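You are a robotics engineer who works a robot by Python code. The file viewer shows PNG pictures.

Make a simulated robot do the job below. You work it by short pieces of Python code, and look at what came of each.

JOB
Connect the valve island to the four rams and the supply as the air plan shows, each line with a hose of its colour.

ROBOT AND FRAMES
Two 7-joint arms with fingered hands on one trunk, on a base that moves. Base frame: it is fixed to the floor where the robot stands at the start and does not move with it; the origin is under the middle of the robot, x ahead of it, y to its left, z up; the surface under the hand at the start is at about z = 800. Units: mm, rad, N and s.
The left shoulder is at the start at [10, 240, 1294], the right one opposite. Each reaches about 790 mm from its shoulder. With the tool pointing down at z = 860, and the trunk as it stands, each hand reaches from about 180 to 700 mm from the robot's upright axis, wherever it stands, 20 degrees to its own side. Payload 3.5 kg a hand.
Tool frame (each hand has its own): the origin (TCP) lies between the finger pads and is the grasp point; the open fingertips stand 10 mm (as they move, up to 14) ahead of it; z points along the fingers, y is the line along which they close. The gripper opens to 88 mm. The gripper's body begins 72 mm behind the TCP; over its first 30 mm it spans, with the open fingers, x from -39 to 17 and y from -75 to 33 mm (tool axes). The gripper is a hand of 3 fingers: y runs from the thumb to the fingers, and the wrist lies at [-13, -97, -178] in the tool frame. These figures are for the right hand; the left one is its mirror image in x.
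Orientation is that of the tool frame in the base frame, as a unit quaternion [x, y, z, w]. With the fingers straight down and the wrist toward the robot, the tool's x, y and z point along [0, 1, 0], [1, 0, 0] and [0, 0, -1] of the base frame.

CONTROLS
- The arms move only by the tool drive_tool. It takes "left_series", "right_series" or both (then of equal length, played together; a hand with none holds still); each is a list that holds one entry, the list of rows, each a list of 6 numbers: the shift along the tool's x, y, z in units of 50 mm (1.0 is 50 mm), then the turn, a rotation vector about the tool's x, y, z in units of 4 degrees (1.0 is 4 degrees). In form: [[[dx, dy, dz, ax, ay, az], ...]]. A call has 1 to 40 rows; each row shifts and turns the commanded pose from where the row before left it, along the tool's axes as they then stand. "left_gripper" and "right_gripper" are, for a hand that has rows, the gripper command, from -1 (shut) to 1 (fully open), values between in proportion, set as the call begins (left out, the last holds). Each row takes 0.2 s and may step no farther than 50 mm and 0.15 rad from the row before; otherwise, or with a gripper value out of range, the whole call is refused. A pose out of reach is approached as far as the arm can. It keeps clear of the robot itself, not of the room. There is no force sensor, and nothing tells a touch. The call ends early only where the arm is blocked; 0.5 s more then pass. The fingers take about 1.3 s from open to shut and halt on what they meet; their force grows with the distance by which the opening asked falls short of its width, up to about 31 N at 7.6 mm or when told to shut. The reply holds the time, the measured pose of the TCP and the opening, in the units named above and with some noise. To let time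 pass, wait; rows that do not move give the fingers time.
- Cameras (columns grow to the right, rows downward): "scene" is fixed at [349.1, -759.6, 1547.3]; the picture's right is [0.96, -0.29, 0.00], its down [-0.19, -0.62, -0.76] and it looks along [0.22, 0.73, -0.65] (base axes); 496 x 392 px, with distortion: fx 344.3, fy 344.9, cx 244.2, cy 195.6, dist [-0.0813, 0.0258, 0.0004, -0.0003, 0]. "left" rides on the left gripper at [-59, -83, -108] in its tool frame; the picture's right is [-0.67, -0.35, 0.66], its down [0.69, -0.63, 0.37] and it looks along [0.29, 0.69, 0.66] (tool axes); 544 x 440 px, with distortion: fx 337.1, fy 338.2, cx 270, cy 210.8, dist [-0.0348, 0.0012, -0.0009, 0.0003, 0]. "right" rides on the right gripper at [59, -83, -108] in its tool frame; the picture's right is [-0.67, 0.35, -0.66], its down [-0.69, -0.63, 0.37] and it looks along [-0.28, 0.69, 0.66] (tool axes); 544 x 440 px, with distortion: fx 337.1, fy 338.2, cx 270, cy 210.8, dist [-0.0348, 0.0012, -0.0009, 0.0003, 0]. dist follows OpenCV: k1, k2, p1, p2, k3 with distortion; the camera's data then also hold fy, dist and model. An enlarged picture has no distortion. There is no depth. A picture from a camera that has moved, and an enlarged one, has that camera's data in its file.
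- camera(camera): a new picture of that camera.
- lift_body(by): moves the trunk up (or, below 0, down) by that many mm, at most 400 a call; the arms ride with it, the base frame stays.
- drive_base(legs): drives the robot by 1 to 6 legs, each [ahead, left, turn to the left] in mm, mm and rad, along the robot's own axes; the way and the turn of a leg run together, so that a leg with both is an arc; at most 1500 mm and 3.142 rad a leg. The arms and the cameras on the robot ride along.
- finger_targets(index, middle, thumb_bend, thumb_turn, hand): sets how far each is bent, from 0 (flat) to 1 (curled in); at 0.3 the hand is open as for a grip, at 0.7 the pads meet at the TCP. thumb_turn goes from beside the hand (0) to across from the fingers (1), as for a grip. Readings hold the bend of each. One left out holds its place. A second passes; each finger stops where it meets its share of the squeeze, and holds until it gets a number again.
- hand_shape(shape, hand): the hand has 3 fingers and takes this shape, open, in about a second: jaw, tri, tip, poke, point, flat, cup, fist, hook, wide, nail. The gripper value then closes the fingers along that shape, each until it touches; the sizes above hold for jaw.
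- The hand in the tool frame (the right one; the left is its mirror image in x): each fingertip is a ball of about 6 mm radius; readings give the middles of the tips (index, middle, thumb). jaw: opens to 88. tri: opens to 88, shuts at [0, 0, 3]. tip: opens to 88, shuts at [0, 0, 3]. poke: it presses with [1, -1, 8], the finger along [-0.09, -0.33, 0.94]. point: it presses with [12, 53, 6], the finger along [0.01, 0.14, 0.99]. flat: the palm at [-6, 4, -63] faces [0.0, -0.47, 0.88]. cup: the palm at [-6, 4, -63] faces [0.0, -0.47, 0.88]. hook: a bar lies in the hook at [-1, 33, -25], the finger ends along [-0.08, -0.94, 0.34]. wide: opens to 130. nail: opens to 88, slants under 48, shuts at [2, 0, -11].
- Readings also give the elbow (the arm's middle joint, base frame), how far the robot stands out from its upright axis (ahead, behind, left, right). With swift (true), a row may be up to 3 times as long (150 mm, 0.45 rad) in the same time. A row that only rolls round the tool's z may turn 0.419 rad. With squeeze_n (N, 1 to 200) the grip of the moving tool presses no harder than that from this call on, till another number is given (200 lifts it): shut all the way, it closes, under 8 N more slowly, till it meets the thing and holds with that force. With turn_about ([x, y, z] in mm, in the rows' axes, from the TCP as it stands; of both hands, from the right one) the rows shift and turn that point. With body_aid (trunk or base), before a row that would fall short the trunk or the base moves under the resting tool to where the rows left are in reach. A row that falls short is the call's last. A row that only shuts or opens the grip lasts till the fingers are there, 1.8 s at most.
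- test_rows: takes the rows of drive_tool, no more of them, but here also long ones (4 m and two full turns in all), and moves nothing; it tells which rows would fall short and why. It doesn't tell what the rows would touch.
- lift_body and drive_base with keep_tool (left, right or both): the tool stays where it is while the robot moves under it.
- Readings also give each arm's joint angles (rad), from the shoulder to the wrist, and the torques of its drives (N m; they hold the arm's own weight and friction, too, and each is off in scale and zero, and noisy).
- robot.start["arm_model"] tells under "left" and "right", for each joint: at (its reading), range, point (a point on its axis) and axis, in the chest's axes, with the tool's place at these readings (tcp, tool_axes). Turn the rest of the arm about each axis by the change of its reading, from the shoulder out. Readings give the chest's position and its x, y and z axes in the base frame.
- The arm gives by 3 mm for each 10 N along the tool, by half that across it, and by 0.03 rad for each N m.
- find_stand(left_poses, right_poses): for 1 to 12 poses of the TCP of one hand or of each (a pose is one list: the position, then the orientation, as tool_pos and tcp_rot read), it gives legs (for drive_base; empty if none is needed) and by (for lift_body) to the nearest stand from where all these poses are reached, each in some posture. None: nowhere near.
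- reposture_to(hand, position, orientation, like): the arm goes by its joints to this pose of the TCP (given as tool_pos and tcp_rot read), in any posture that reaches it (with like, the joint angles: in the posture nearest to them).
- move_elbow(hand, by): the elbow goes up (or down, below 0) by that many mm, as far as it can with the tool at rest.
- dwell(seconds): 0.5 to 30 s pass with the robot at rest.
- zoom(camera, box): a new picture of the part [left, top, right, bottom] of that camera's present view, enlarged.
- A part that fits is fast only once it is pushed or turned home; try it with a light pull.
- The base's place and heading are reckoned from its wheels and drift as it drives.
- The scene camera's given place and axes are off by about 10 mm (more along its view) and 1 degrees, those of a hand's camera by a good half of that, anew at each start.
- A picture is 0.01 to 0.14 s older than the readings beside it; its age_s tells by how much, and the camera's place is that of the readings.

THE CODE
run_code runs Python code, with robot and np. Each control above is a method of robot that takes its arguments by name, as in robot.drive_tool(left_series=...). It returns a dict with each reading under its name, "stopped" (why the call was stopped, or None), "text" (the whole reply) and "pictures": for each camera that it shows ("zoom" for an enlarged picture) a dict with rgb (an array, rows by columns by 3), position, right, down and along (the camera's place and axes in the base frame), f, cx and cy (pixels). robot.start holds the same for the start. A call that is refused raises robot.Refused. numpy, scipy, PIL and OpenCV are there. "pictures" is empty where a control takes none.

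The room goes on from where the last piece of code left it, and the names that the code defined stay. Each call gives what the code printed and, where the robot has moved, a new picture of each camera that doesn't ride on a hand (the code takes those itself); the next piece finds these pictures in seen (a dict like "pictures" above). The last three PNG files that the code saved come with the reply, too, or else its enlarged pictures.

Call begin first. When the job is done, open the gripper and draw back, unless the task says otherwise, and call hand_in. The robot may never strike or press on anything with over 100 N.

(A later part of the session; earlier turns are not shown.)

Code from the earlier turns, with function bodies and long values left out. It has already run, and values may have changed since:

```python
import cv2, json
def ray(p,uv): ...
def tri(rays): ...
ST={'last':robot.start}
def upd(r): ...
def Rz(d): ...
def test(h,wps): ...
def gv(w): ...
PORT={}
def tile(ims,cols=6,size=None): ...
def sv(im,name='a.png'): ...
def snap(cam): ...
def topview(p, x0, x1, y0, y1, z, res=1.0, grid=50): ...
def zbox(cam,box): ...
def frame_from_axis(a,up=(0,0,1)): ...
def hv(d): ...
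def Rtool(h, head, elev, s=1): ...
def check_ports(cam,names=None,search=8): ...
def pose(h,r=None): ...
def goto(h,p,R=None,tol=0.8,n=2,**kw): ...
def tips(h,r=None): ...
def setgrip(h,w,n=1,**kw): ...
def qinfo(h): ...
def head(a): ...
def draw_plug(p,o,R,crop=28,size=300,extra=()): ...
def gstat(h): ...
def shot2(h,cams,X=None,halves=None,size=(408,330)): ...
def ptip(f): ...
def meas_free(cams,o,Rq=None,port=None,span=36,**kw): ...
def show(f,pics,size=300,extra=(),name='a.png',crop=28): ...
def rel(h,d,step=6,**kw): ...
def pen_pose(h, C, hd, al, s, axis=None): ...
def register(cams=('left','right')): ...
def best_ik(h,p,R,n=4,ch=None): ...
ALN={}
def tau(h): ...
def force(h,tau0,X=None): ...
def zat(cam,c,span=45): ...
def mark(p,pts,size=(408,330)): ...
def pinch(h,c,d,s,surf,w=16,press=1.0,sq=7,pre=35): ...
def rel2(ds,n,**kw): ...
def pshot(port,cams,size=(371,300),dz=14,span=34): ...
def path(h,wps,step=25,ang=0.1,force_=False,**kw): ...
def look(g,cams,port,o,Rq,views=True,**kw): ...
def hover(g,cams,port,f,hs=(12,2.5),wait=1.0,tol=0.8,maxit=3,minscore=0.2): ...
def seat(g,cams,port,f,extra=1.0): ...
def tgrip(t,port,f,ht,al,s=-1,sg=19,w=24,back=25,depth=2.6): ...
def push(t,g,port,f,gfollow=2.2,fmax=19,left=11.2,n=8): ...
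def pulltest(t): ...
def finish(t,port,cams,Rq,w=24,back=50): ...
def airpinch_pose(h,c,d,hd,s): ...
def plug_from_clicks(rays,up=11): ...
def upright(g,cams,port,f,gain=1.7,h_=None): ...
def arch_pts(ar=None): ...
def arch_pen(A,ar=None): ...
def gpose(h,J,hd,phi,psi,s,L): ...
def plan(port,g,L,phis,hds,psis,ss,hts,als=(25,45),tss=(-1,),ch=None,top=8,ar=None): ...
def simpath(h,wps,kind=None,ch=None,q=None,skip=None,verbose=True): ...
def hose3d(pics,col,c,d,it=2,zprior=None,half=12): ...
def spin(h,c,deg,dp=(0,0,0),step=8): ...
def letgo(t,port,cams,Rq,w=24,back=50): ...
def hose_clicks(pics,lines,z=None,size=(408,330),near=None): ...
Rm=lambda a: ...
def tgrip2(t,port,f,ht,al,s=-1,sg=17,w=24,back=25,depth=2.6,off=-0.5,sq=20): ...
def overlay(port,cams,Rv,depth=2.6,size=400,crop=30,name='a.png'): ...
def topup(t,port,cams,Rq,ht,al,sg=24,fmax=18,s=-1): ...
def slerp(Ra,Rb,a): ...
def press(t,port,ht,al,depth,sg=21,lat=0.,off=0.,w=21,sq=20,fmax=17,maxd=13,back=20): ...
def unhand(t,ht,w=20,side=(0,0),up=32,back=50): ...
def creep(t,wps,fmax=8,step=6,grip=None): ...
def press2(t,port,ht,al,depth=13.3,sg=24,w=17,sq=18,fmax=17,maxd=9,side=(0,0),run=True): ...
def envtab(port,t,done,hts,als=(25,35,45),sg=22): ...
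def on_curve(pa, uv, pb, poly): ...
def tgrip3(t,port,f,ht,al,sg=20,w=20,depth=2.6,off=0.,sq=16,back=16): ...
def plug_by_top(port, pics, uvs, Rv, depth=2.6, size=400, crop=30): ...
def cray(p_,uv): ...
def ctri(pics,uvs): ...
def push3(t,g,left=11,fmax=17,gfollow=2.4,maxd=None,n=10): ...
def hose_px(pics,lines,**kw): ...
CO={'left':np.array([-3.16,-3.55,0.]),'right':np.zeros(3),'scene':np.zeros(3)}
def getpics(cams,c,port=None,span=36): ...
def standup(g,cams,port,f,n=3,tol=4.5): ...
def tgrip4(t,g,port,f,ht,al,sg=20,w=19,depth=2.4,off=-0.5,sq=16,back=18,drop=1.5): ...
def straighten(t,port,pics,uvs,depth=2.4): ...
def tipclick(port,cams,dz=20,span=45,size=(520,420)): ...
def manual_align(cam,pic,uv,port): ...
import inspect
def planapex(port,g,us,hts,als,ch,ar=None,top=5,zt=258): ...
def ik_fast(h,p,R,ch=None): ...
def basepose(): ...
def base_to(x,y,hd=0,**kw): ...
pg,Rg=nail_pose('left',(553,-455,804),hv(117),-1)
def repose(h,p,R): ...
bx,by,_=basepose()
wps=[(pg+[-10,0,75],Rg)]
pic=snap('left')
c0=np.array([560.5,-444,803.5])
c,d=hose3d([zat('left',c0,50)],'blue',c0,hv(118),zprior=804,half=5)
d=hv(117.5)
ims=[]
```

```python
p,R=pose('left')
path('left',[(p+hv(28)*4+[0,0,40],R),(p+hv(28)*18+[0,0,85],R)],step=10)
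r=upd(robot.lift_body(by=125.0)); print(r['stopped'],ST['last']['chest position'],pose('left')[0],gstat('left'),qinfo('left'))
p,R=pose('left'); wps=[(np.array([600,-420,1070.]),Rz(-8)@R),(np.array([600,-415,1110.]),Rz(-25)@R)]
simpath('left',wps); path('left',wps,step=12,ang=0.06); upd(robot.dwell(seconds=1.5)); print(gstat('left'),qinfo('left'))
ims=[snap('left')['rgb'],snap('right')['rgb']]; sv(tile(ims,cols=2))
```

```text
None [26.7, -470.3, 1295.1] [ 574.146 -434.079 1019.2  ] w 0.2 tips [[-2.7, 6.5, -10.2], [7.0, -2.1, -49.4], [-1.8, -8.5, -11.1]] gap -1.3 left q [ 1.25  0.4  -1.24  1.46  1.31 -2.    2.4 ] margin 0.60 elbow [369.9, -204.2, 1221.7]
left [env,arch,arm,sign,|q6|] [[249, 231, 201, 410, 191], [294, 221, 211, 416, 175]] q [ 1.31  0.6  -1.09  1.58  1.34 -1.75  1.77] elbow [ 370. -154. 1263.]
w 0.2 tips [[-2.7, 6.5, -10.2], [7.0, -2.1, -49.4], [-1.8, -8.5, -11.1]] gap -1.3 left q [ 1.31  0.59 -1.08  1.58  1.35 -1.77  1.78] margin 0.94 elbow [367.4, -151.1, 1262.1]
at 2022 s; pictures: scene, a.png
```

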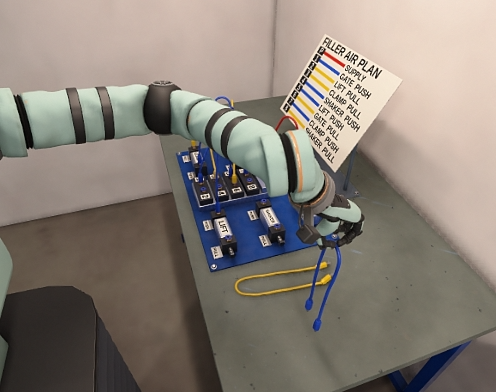

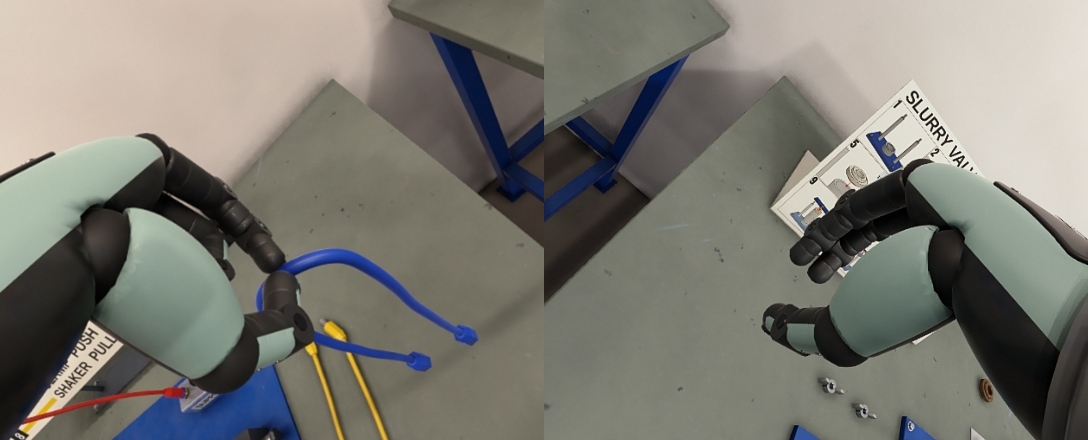

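```python
p,R=pose('left'); c0=p+[10,0,-235]
pp=[zat('left',c0,60),zat('scene',c0,60)]
sv(tile([mark(q_,[c0],size=(544,440)) for q_ in pp],cols=2)); print(p,head(R[:,0]),[q_['rgb'].shape for q_ in pp]); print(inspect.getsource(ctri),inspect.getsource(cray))
```

```text
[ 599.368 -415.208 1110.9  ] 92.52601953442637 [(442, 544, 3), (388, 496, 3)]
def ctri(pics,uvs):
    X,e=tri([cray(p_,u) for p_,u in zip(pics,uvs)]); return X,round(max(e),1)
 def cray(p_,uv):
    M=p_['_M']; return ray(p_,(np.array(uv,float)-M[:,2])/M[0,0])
at 2022 s; pictures: a.png
```

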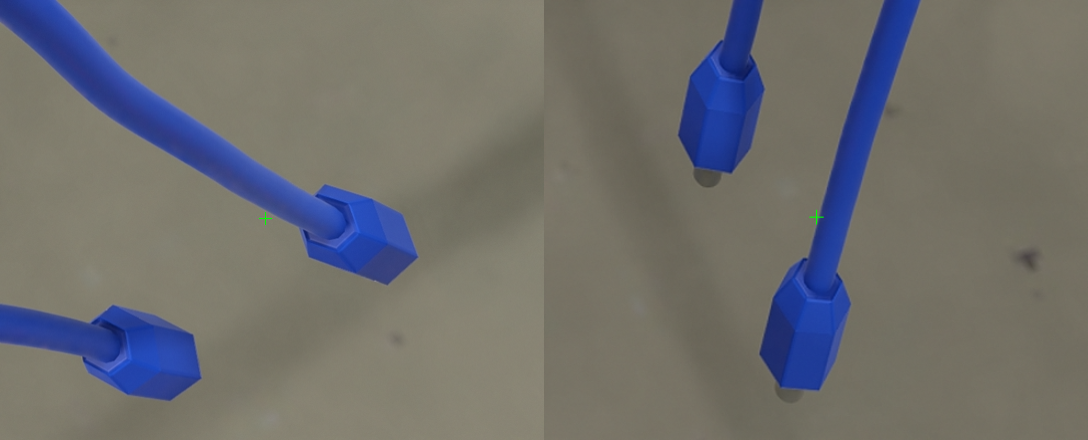

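```python
def tri_px(pp,uvs,size=(544,440)):
    X,e=tri([ray(p_,np.array(u,float)*np.array(p_['rgb'].shape[1::-1])/size) for p_,u in zip(pp,uvs)]); return X,round(max(e),1)
A,eA=tri_px(pp,[(333,222),(276,284)]); B,eB=tri_px(pp,[(105,345),(192,68)]); print(A,eA,B,eB)
fA,picsA=meas_free(('left','scene'),A-[0,0,30],dp=3)
fB,picsB=meas_free(('left','scene'),B-[0,0,30],dp=3)
offA=R.T@(ptip(fA)-p); offB=R.T@(ptip(fB)-p); print(offA.round(1),offB.round(1))
sv(tile([draw_plug(q_,fA[0],fA[1],size=300) for q_ in picsA]+[draw_plug(q_,fB[0],fB[1],size=300) for q_ in picsB],cols=4))
```

```text
[ 605.997 -424.161  866.67 ] 1.3 [ 609.556 -371.95   864.704] 2.1

 shoulder [ 605.4 -424.4  837.7] tilt [-0.7 -1.4] score [0.24 0.33] shift 0.6 

 shoulder [ 607.4 -375.1  840.7] tilt [-0.4 -1.5] score [0.06 0.32] shift 0.5 
[-10.6   7.  286.9] [ 38.6  11.3 284.1]
at 2022 s; pictures: a.png
```

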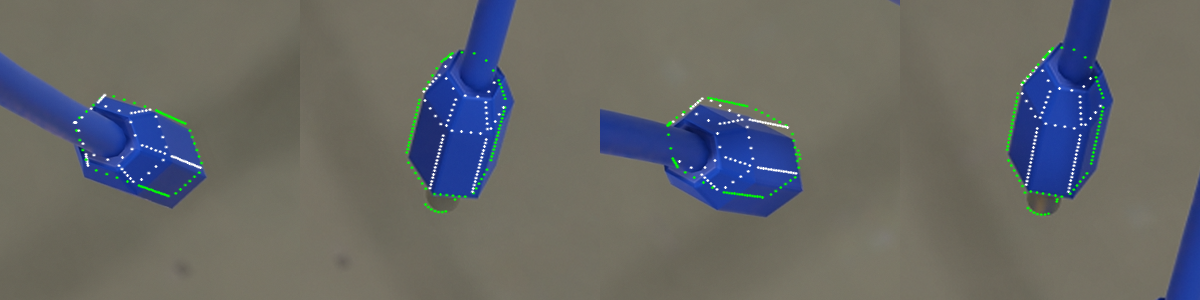

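```python
p,R=pose('left'); RG=Rtool('left',-28,90,-1)
wps=[(np.array([570,-400,1150.]),Rtool('left',40,90,-1)),(np.array([520,-390,1185.]),RG)]
print(test('left',wps)[:100]); simpath('left',wps)
bx,by,_=basepose(); pT,RT=pen_pose('right',np.array([bx+470,by-330,1000.]),60,38,-1); wr=[(pT,RT)]
print(test('right',wr)[:100]); simpath('right',wr)
```

```text
every row is in reach
left fingertips at the last pose, as now bent (base frame): [[516.0, -393.0, 1
left [env,arch,arm,sign,|q6|] [[321, 197, 222, 429, 141], [331, 196, 265, 424, 143]] q [ 1.31  0.66 -0.8   1.31  2.61 -2.03 -0.45] elbow [ 367. -134. 1277.]
every row is in reach
right fingertips at the last pose, as now bent (base frame): [[540.0, -800.0, 
right [env,arch,arm,sign,|q6|] [[306, 730, 219, 793, 83]] q [ 0.12  1.16 -0.36  1.97  0.84 -0.83  1.75] elbow [ 119. -981. 1167.]
at 2022 s; pictures: scene
```

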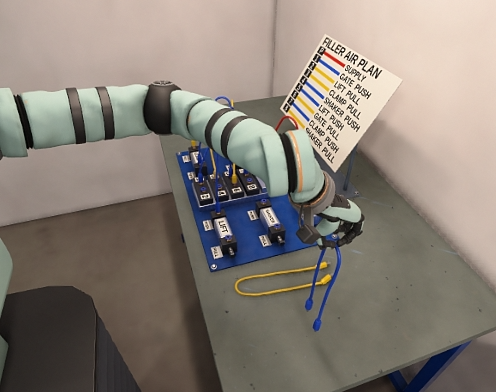

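```python
path('left',wps,step=15,ang=0.08); path('right',wr,step=30)
base_to(0,-215,0); print(pose('left')[0],gstat('left'))
base_to(0,30,0,keep_tool='left'); print(pose('left')[0],gstat('left'),qinfo('left'),pose('right')[0],qinfo('right'))
ims=[snap('left')['rgb'],snap('right')['rgb']]; sv(tile(ims,cols=2))
```

```text
stopped None [   3.3 -219.7    0.3]
[ 472.684 -141.961 1184.4  ] w 0.1 tips [[-2.7, 6.5, -10.2], [7.0, -2.1, -49.4], [-1.8, -8.5, -11.1]] gap -1.3
stopped None [ -0.7 -14.5   0.3]
[ 474.668 -155.864 1184.3  ] w 0.1 tips [[-2.7, 6.5, -10.2], [7.0, -2.1, -49.4], [-1.8, -8.5, -11.1]] gap -1.3 left q [ 1.62  0.04 -0.82  0.62  2.37 -1.88 -0.57] margin 0.44 elbow [318.7, 117.4, 1311.1] [ 470.446 -347.259 1003.9  ] right q [ 0.12  1.15 -0.35  1.96  0.85 -0.84  1.73] margin 0.55 elbow [70.6, -524.0, 1167.0]
at 2040 s; pictures: scene, a.png
```

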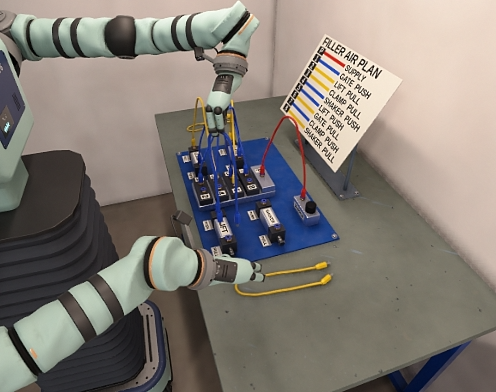

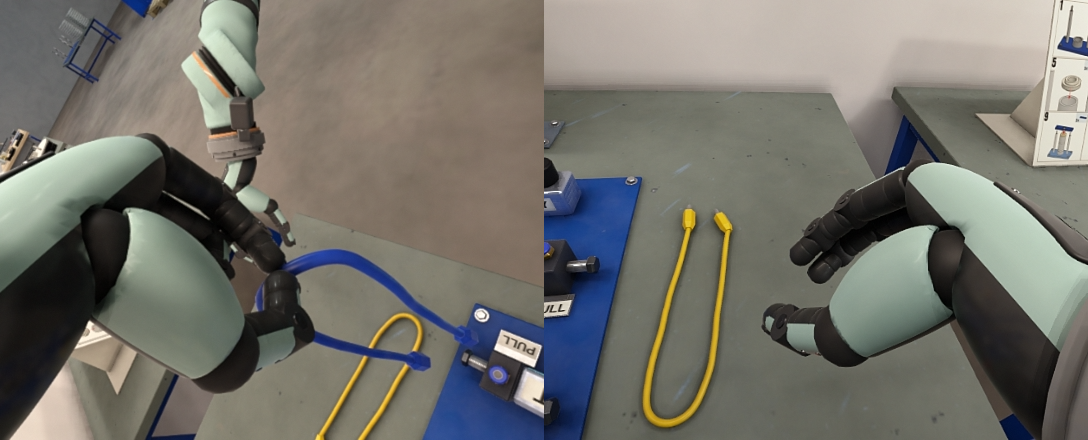

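```python
p,R=pose('left'); path('left',[(np.array([465,-125,1184.]),R)],step=10)
base_to(-5,35,0); print(pose('left')[0])
pT,RT=pen_pose('right',np.array([385,-190,990.]),80,35,-1); wr=[(pT,RT)]
simpath('right',wr); path('right',wr,step=25)
register(('right',)); o,_=check_ports('left',search=7); print({k:v.round(1) for k,v in o.items()})
pp=[snap('right'),zbox('scene',(150,80,300,260))]
sv(tile([pp[0]['rgb'],pp[1]['rgb'],snap('left')['rgb']],cols=3)); print(pp[1]['rgb'].shape)
```

```text
stopped None [-8.9 32.8 -0. ]
[ 461.868  -69.649 1184.8  ]
right [env,arch,arm,sign,|q6|] [[157, 192, 152, 417, 83]] q [ 0.09  1.16 -0.49  2.22  0.83 -0.84  1.59] elbow [  55. -473. 1163.]
right 3 [ 8.  -0.1]; drift {'d': array([-9.269, -0.933,  0.   ]), 'th': np.float64(-0.0349997444259482)} rms 0.23
{'lift_pull': array([-2.3,  1.1,  0. ])}
(388, 496, 3)
at 2046 s; pictures: scene, a.png
```

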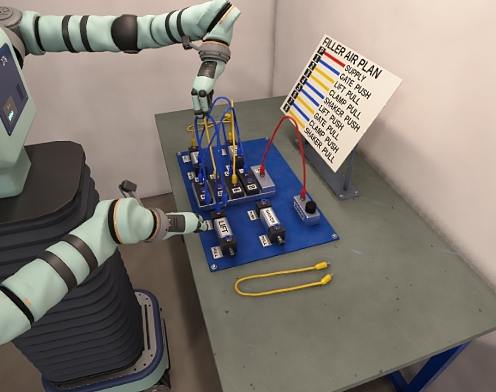

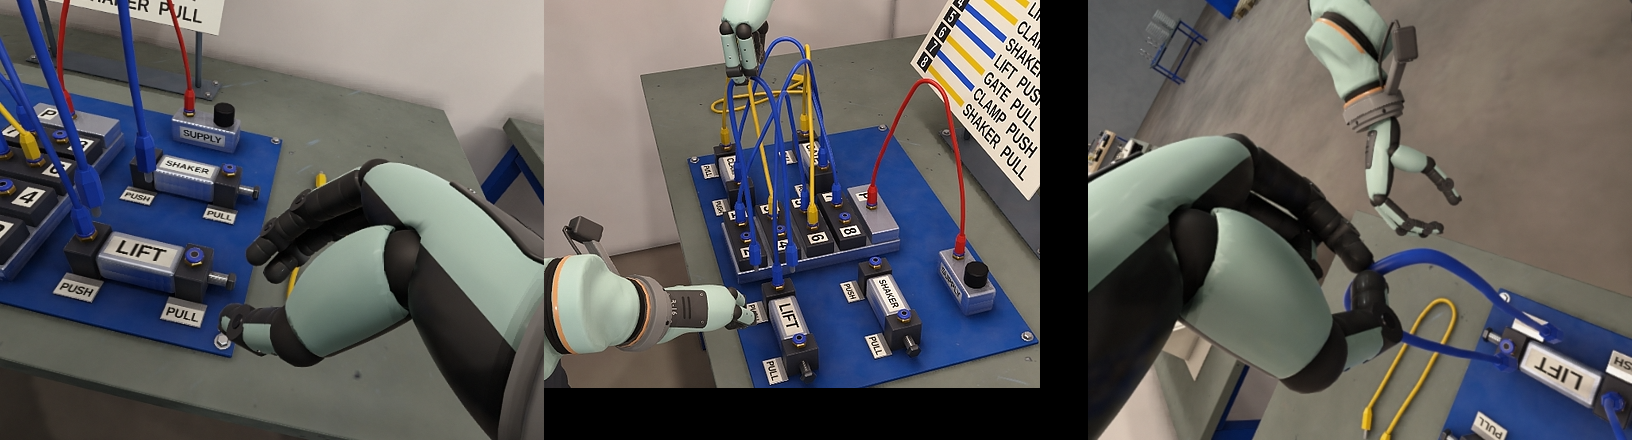

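```python
register(('right',)); o,_=check_ports('left',search=7); print({k:v.round(1) for k,v in o.items()})
p,R=pose('left')
pr=snap('right'); 
A0,e=tri([ray(pr,(88,188)),ray(zbox('scene',(150,80,300,260)),(754-544,258))]); B0,e2=tri([ray(pr,(145,155)),ray(zbox('scene',(150,80,300,260)),(792-544,264))]); print(A0,e,B0,e2)
fA,picsA=meas_free(('right','left','scene'),A0-[0,0,13],dp=3)
fB,picsB=meas_free(('right','left','scene'),B0-[0,0,13],dp=3)
offA=R.T@(ptip(fA)-p); offB=R.T@(ptip(fB)-p); print(offA.round(1),offB.round(1))
Q=arch_pts([('p5','lift_push')])
zs=zbox('scene',(180,90,270,230))
sv(tile([draw_plug(q_,fA[0],fA[1],size=250) for q_ in picsA]+[draw_plug(q_,fB[0],fB[1],size=250) for q_ in picsB],cols=6))
sv(tile([mark(zs,Q,size=(744,582)),mark(pr,Q,size=(720,582))],cols=2),'b.png')
```

```text
right 3 [-0. -0.]; drift {'d': array([-9.268, -0.915,  0.   ]), 'th': np.float64(-0.026719783944623276)} rms 0.24
{'lift_pull': array([-2.3,  1.1,  0. ])}
[443.113 -70.609 950.698] [np.float64(2.701148338531356), np.float64(2.7011483385312967)] [485.244 -93.824 953.912] [np.float64(5.0978468930459035), np.float64(5.0978468930461)]

 shoulder [442.9 -70.4 940.9] tilt [-0.6 -1. ] score [0.47 0.24 0.56] shift 1.0 

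 shoulder [483.8 -92.4 948.1] tilt [ 0.4 -0.3] score [0.45 0.21 0.49] shift 0.9 
[-11.5   1.2 255.8] [ 35.2   1.1 248.7]
at 2046 s; pictures: a.png, b.png
```

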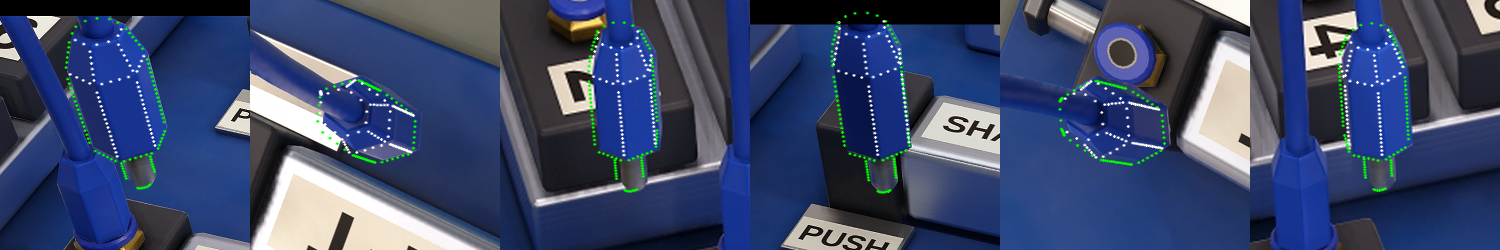

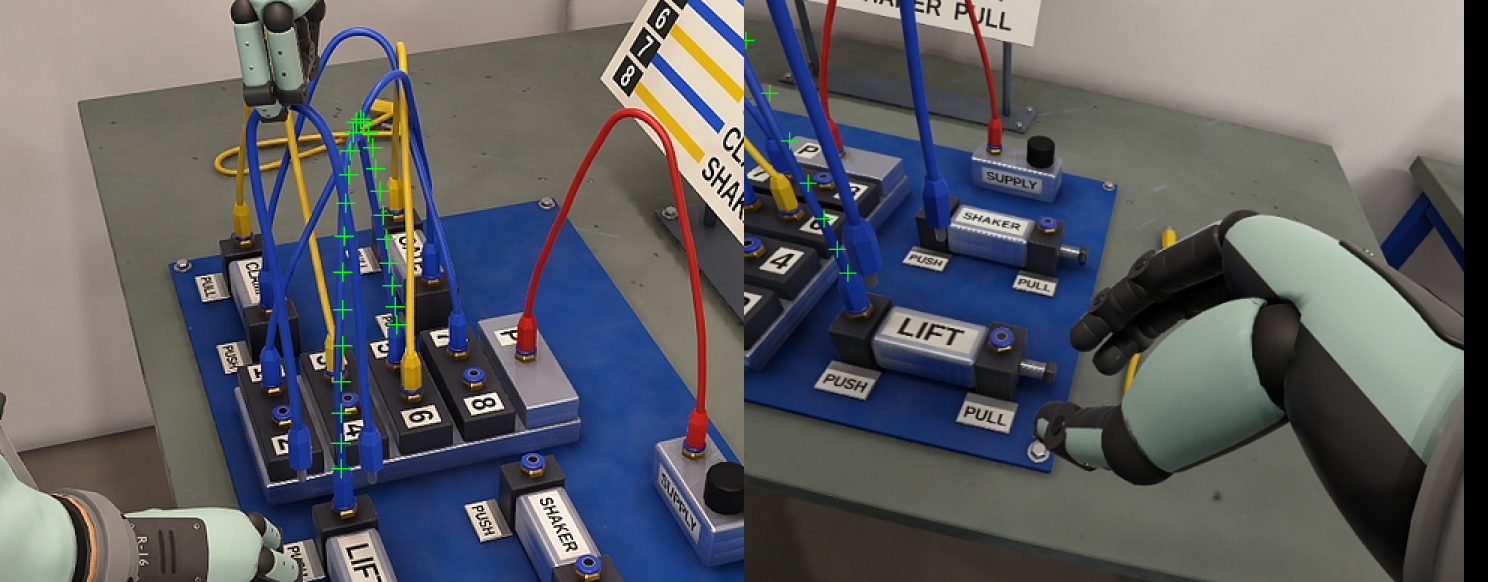

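```python
p,R=pose('left'); oc=R@np.array([12,1.2,0]); oc[2]=0
pA=PORT['p4']-R@offA
wps=[(np.array([461,-55,1175.])-oc,R),(np.array([495,12,1175.])-oc,R),(np.array([pA[0],pA[1],1172.]),R)]
print(pA); simpath('left',wps); path('left',wps,step=7)
upd(robot.dwell(seconds=1.0)); print(gstat('left'))
sv(tile([zbox('scene',(180,80,270,220))['rgb'],snap('left')['rgb'],snap('right')['rgb']],cols=3))
```

```text
[ 513.92    78.496 1116.74 ]
left [env,arch,arm,sign,|q6|] [[289, 104, 169, 406, 187], [289, 71, 194, 375, 191], [285, 68, 266, 348, 205]] q [ 1.42  0.44 -0.79  0.87  2.55 -2.11 -0.6 ] elbow [ 326.  295. 1287.]
w 0.0 tips [[-2.7, 6.5, -10.2], [7.0, -2.1, -49.4], [-1.8, -8.5, -11.1]] gap -1.3
at 2053 s; pictures: scene, a.png
```

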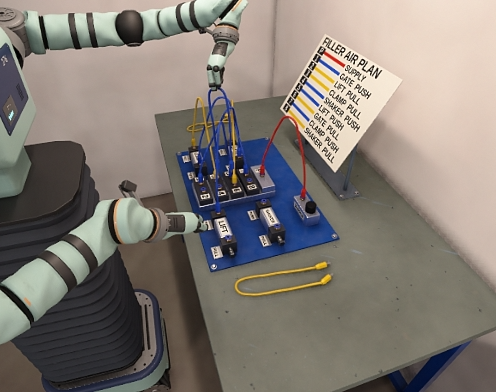

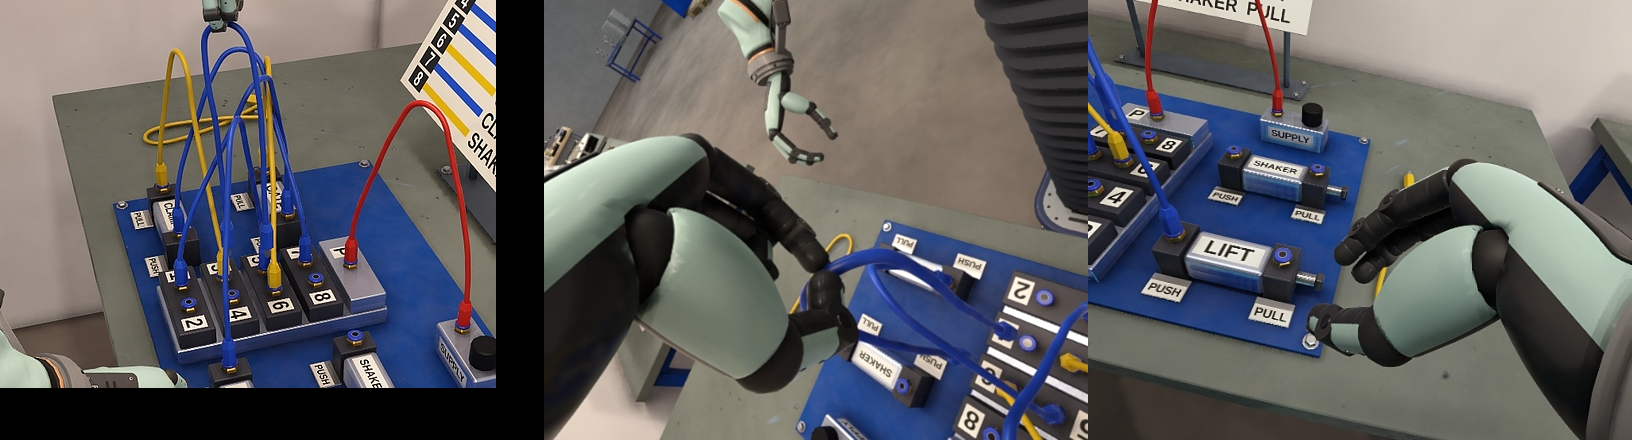

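```python
ht,al=64,34
pT,RT=pen_pose('right',PORT['p4']+[0,0,31],ht,al,-1)
wr=[(np.array([392,-60,975.]),RT),(np.array([410,10,940.]),RT),(pT-hv(ht)*58+[-6,0,22],RT)]
simpath('right',wr); ST['tf']=tau('right'); print(creep('right',wr,fmax=10,step=18))
p,R=pose('left'); goto('left',pA+[0,0,20],R,step=8); upd(robot.dwell(seconds=1.0))
register(('right',))
cams=('right','left','scene'); p,R=pose('left')
f,pics=meas_free(cams,p+R@offA+[0,0,13.8],port='p4',dp=3); show(f,pics,size=400)
```

```text
right [env,arch,arm,sign,|q6|] [[108, 86, 190, 395, 101], [58, 36, 176, 371, 152], [33, -7, 146, 307, 134]] q [ 0.47  0.26 -0.81  1.65  0.26 -1.34  2.08] elbow [ 161. -253. 1035.]
F [ 2. -1. -3.] err [ 1.2 -2.6 -0.9]; F [ 4. -1. -6.] err [-1.   0.8  1. ]; F [ 5. -1. -7.] err [-0.7 -0.9  1.1]; 
True
right 4 [-0.5 -0.8]; drift {'d': array([-8.787, -0.139,  0.   ]), 'th': np.float64(-0.04347215100885699)} rms 0.22
right aligned [ 0.1 -0.1  0.1]; 
 shoulder [502.7  87.1 902.6] tilt [1.4 2.1] score [0.22 0.09 0.05] shift 0.3 tip-port [-0.7  4.9 27.9]
at 2064 s; pictures: scene, a.png
```

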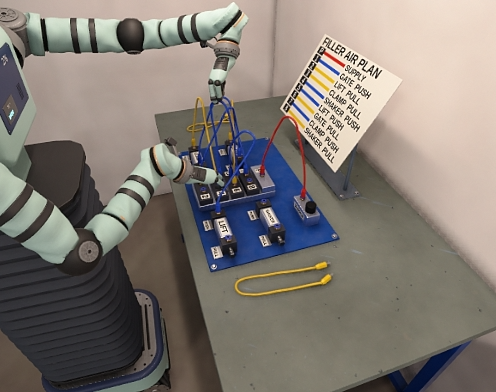

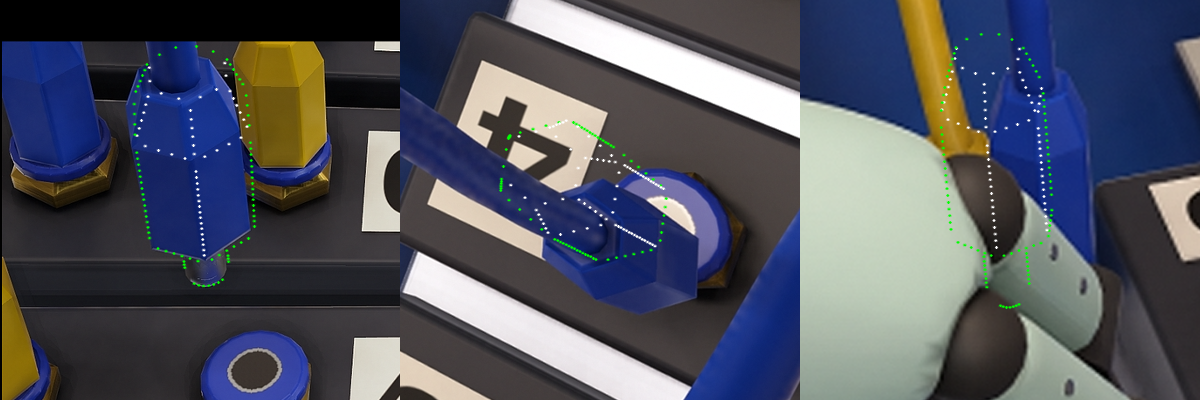

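```python
sv(tile([zbox('scene',(180,80,270,220))['rgb'],snap('left')['rgb'],snap('right')['rgb']],cols=3))
f,pics=meas_free(cams,f[0]+[8,0,-6],port='p4',dp=3); show(f,pics,size=400,name='b.png')
```

```text
right aligned [ 0.1 -0.1  0.1]; 
 shoulder [509.1  89.5 894.4] tilt [0.6 0.2] score [0.49 0.08 0.22] shift 0.3 tip-port [ 5.4  6.8 19.7]
at 2064 s; pictures: a.png, b.png
```

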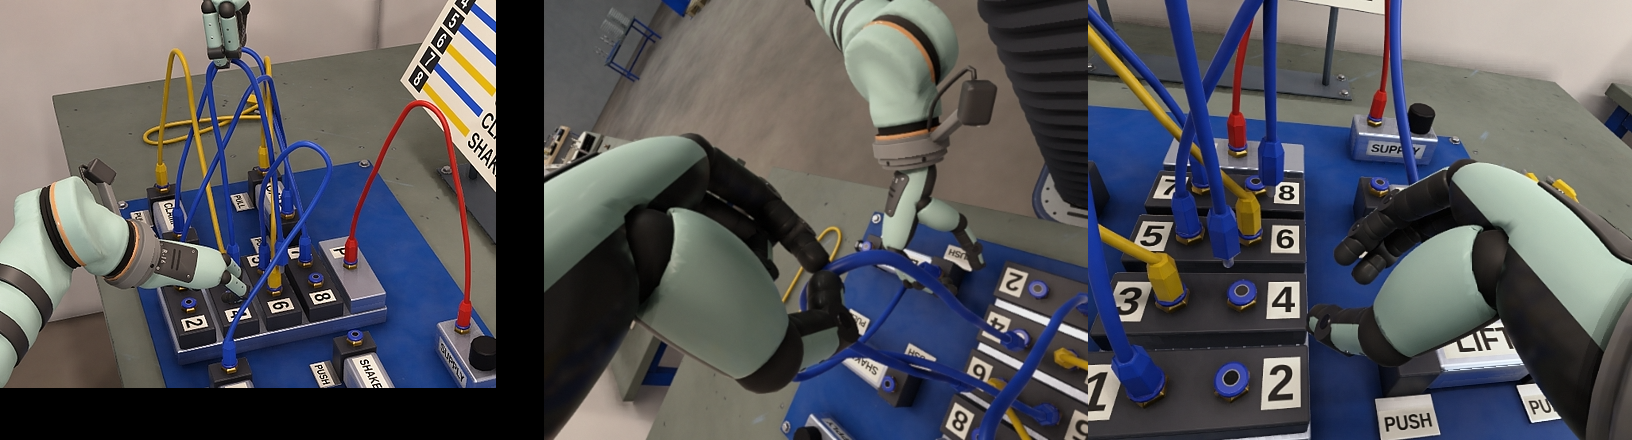

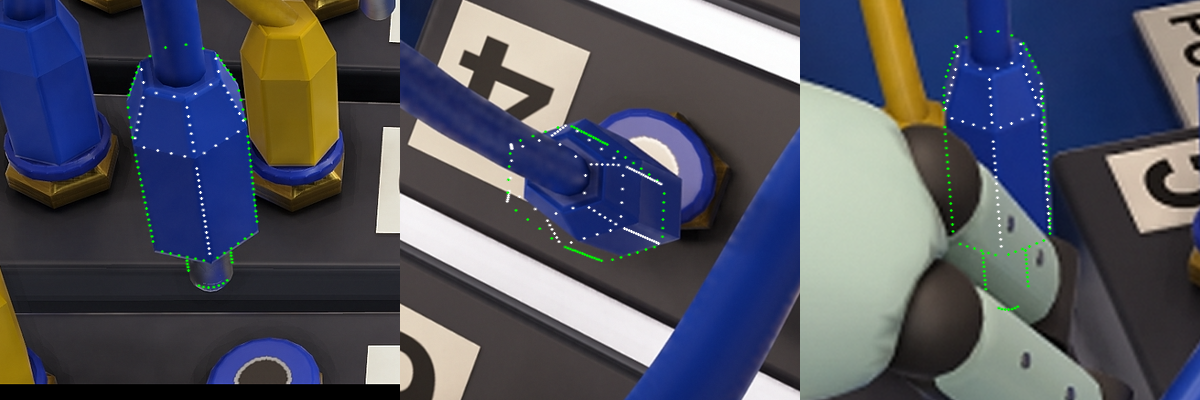

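```python
wr=[(pT-hv(ht)*36+[-18,0,16],RT)]
simpath('right',wr); ST['tf']=tau('right'); print(creep('right',wr,fmax=10,step=8))
upd(robot.dwell(seconds=1.0))
o,pl=check_ports('left',search=7); print({k:v.round(1) for k,v in o.items()})
o,_=check_ports('right',search=7); print({k:v.round(1) for k,v in o.items()})
sv(tile([zbox('scene',(180,80,270,220))['rgb'],snap('left')['rgb'],snap('right')['rgb']],cols=3))
```

```text
right [env,arch,arm,sign,|q6|] [[37, -7, 125, 308, 134]] q [ 0.47  0.21 -0.83  1.61  0.22 -1.34  2.1 ] elbow [ 161. -235. 1033.]
F [ 1.  0. -2.] err [ 0.6 -1.  -0.7]; 
True
{'p2': array([-1.9,  1.5,  0. ]), 'lift_pull': array([-1.8,  1.1,  0. ]), 'shaker_push': array([-1.5,  1.3, -0. ])}
{'p2': array([0.3, 0.7, 0. ]), 'p4': array([ 0.5,  0.7, -0. ]), 'p8': array([0.9, 0.6, 0. ]), 'shaker_push': array([1.1, 0.3, 0. ])}
at 2067 s; pictures: scene, a.png
```

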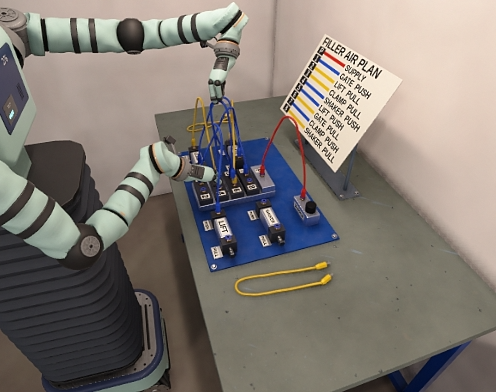

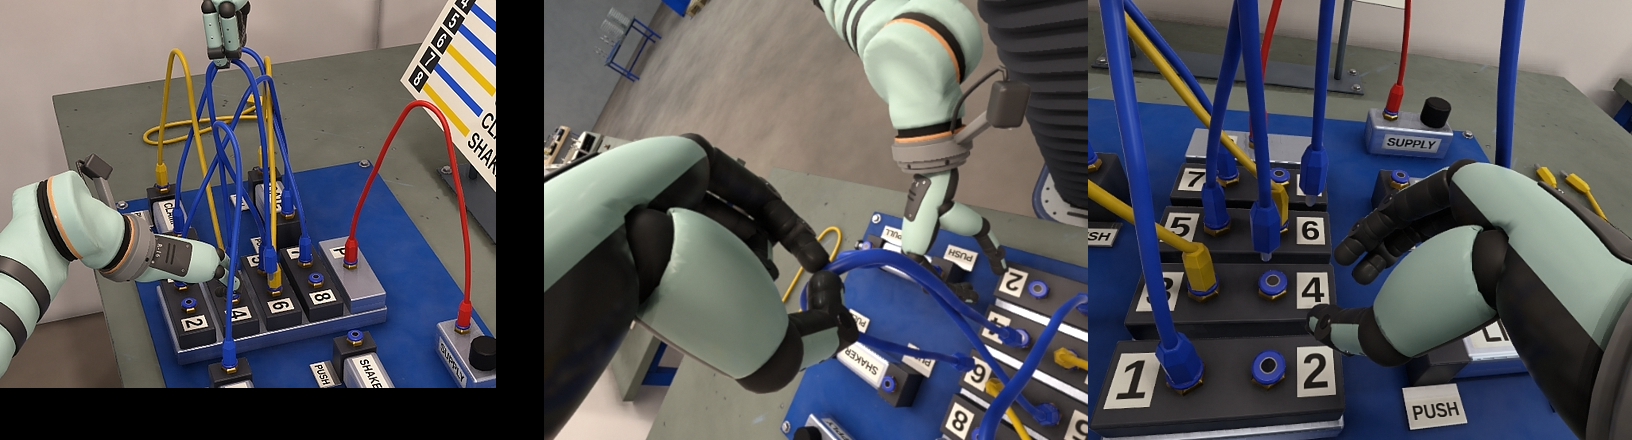

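```python
CO['left']=np.array([1.8,-1.3,0]); ALN.pop('left',None)
cams=('right','left'); p,R=pose('left')
f,pics=meas_free(cams,p+R@offA+[2,0,13.8],port='p4',dp=3); show(f,pics,size=400)
```

```text
right aligned [-0.3 -0.7 -0.2]; 
 shoulder [506.1  86.7 894.1] tilt [-0.   0.3] score [0.45 0.41] shift 0.3 tip-port [ 2.3  4.  19.3]
at 2067 s; pictures: a.png
```

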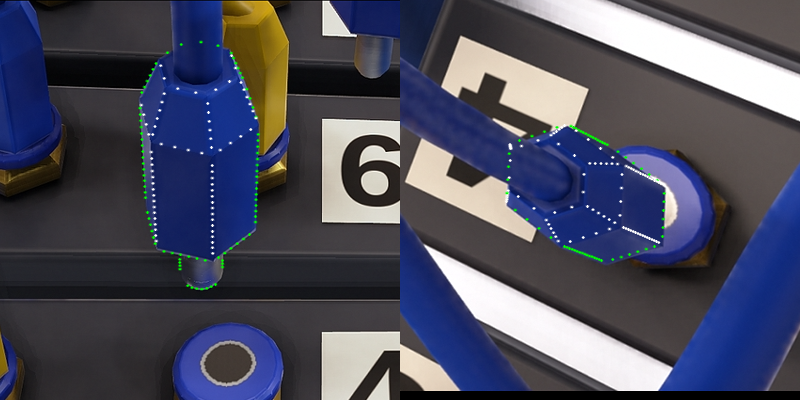

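```python
f,pics,ok=hover('left',cams,'p4',f); print(ok); show(f,pics,size=400,extra=())
sv(tile([zbox('scene',(180,80,270,220))['rgb'],snap('left')['rgb'],snap('right')['rgb']],cols=3),'b.png')
```

```text
right aligned [-0.3 -0.7 -0.2]; tip-port [ 0.2  0.3 11.9] tilt [0.3 0.3] score [0.53 0.42] shift 0.6
tip-port [-0.  -0.7  2.2] tilt [0.  0.1] score [0.49 0.42] shift 0.9
True
at 2071 s; pictures: scene, a.png, b.png
```

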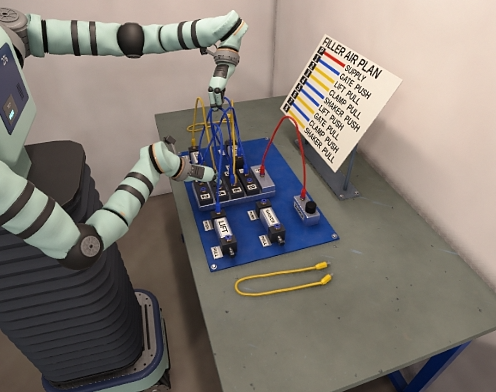

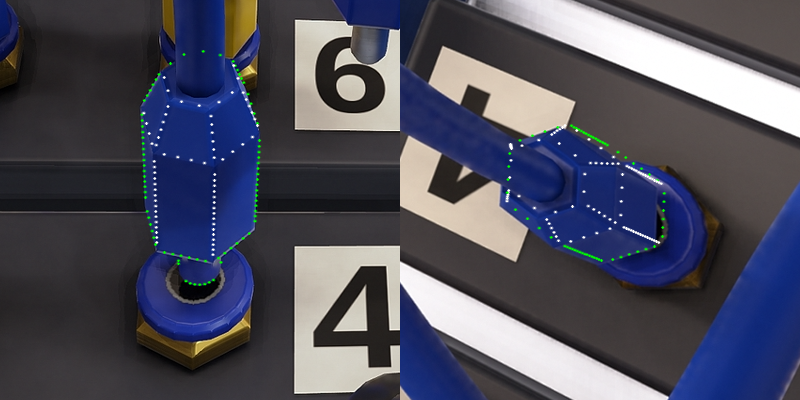

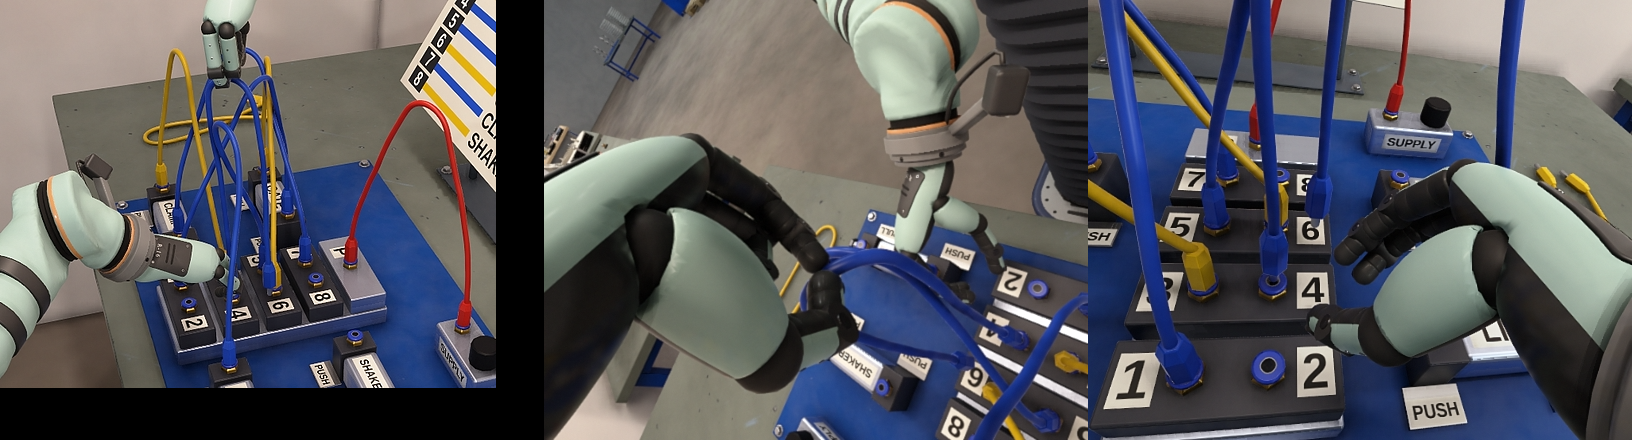

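```python
f,pics=seat('left',cams,'p4',f,extra=-0.5); show(f,pics,size=400)
```

```text
tip-port [-0.2  0.  -1.8] tilt [ 0.4 -0.6] score [0.51 0.35] shift 0.3
at 2073 s; pictures: scene, a.png
```

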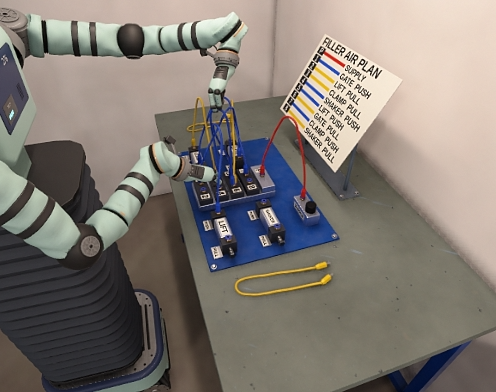

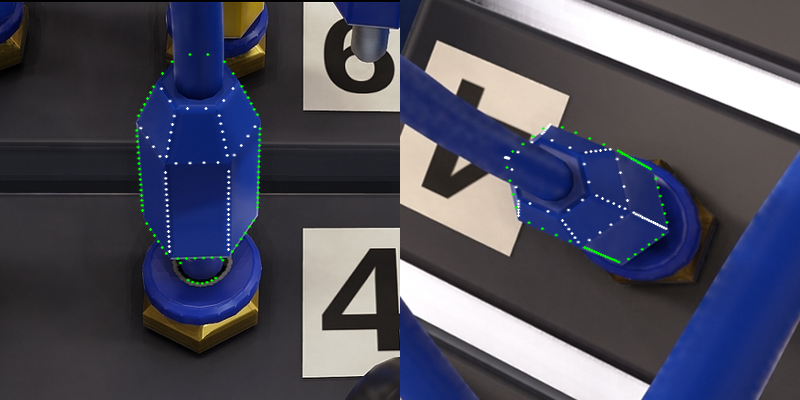

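```python
rel('left',[0,0,-1.0])
ok=tgrip4('right','left','p4',f,ht,al,sg=20,w=18,off=-0.5,back=15)
Rv=frame_from_axis((0,0,-1),f[1][:,1]); pics=overlay('p4',('right','left','scene'),Rv)
```

```text
F [-2.4 -1.5  1.7] h [ 4.7 -7.1 -0.5] lat [ 13.7  14.2 -18.7] z [ 2.1 -6.8  0.7]
w 0.2 tips [[3.9, 2.6, 2.6], [-8.7, 2.4, 2.2], [-2.2, -2.3, 1.3]] gap -7.2 [ 1.1  0.4 -0.8]
at 2081 s; pictures: scene, a.png
```

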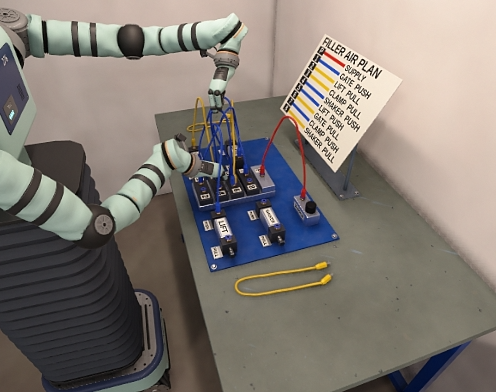

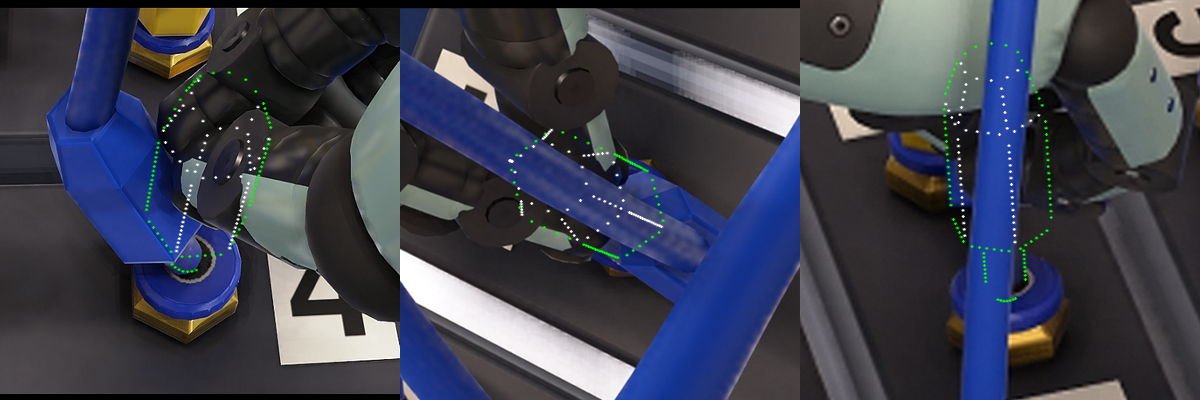

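```python
setgrip('right',21,n=3)
p,R=pose('right'); path('right',[(pT-hv(ht)*20+[-4,0,5],RT),(pT-hv(ht)*34+[-16,0,15],RT)],step=8)
rel('left',[0,0,2.5]); upd(robot.dwell(seconds=1.0))
ims=[]; pshot('p4',('right','left','scene'),size=(544,440)); sv(tile(ims,cols=3))
```

```text
at 2087 s; pictures: scene, a.png
```

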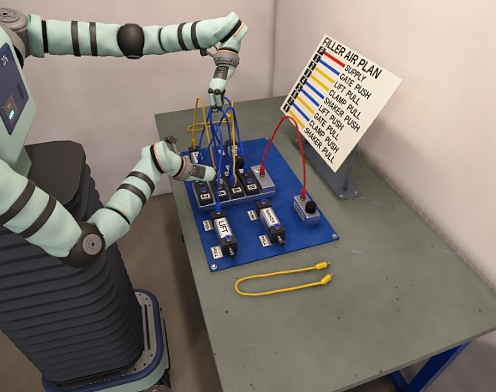

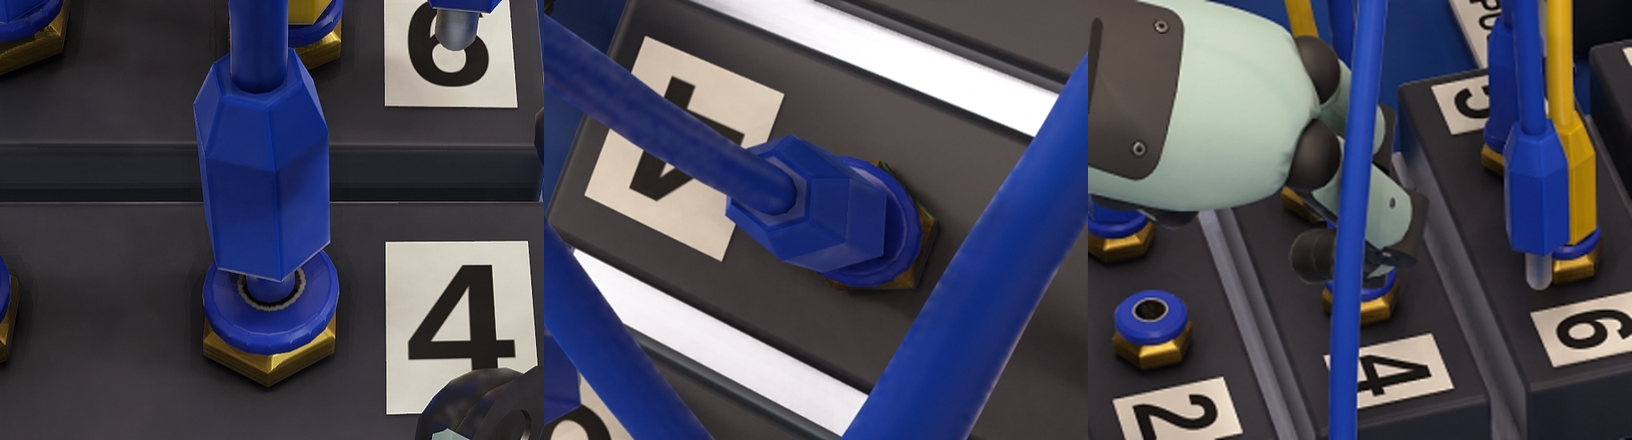

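```python
ALN['moving']='left'; f,pics=meas_free(cams,PORT['p4']+[0,0,12.5],f[1],port='p4',dp=1.5)
dz=(ptip(f)-PORT['p4'])[2]; rel('left',[0,0,float(np.clip(-2.3-dz,-2.5,0))])
def tpos(t,port,ht,al,sg=20,w=19,depth=2.4,off=1.5,lat=0,back=15,cams=('right','left','scene')):
    C=PORT[port]+[0,0,13.8-depth+sg]+hv(ht)*off+hv(ht-90)*lat; p,R=pen_pose(t,C,ht,al,-1)
    if back: path(t,[(p-hv(ht)*back+[0,0,4],R)],step=10,grip=gv(w+3))
    ST['tf']=tau(t); goto(t,p,R,step=5,tol=0.7,n=1); F=force(t,ST['tf']); T_=tips(t)-(PORT[port]+[0,0,13.8-depth+sg])
    print('F',F.round(1),'h',(T_@hv(ht)).round(1),'lat',(T_@hv(ht-90)).round(1),'z',T_[:,2].round(1))
def tclose(t,g,sq=16,drop=1.5):
    ST['t0']=tau(t); setgrip(t,15,n=2,squeeze_n=5)
    if drop: rel(g,[0,0,-drop])
    setgrip(t,0,n=3,squeeze_n=5); print(gstat(t)); setgrip(t,0,n=2,squeeze_n=sq); print(gstat(t),force(t,ST['t0']).round(1))
tpos('right','p4',ht,al,w=18,off=2.0,lat=1.0)
pics=overlay('p4',('right','left','scene'),Rv)
```

```text
shoulder [503.6  83.2 873.7] tilt [-0.8 -2.2] score [0.56 0.35] shift 0.8 tip-port [-0.4 -0.1 -1. ]
F [-1.5 -0.8  0.6] h [ 5.7 -4.8  1.8] lat [ 19.   18.8 -16.4] z [ 3.4 -3.8  1.3]
at 2092 s; pictures: scene, a.png
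```

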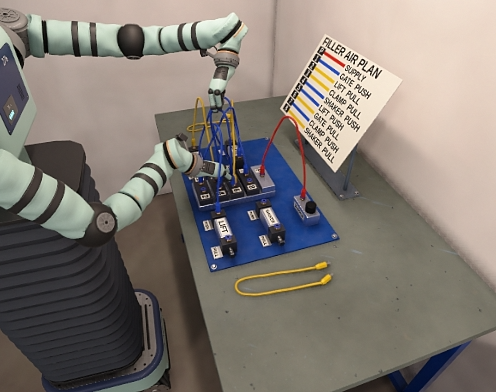

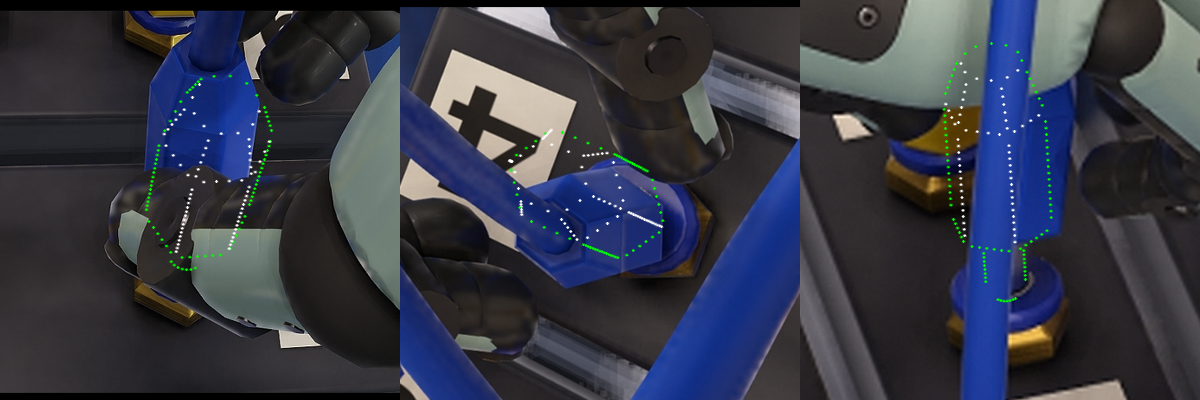

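```python
T_=tips('right'); print(T_-PORT['p4'])
pp=[zat(cm,PORT['p4']+[0,0,25],45) for cm in ('right','left','scene')]
sv(tile([mark(q_,list(T_)+[PORT['p4']],size=(544,440)) for q_ in pp],cols=3))
sv(tile([zbox('scene',(180,80,270,220))['rgb'],snap('left')['rgb'],snap('right')['rgb']],cols=3),'b.png')
```

```text
[[ 19.584  -3.256  34.822]
 [ 14.821 -12.58   27.63 ]
 [-13.936   8.77   32.678]]
at 2092 s; pictures: a.png, b.png
```

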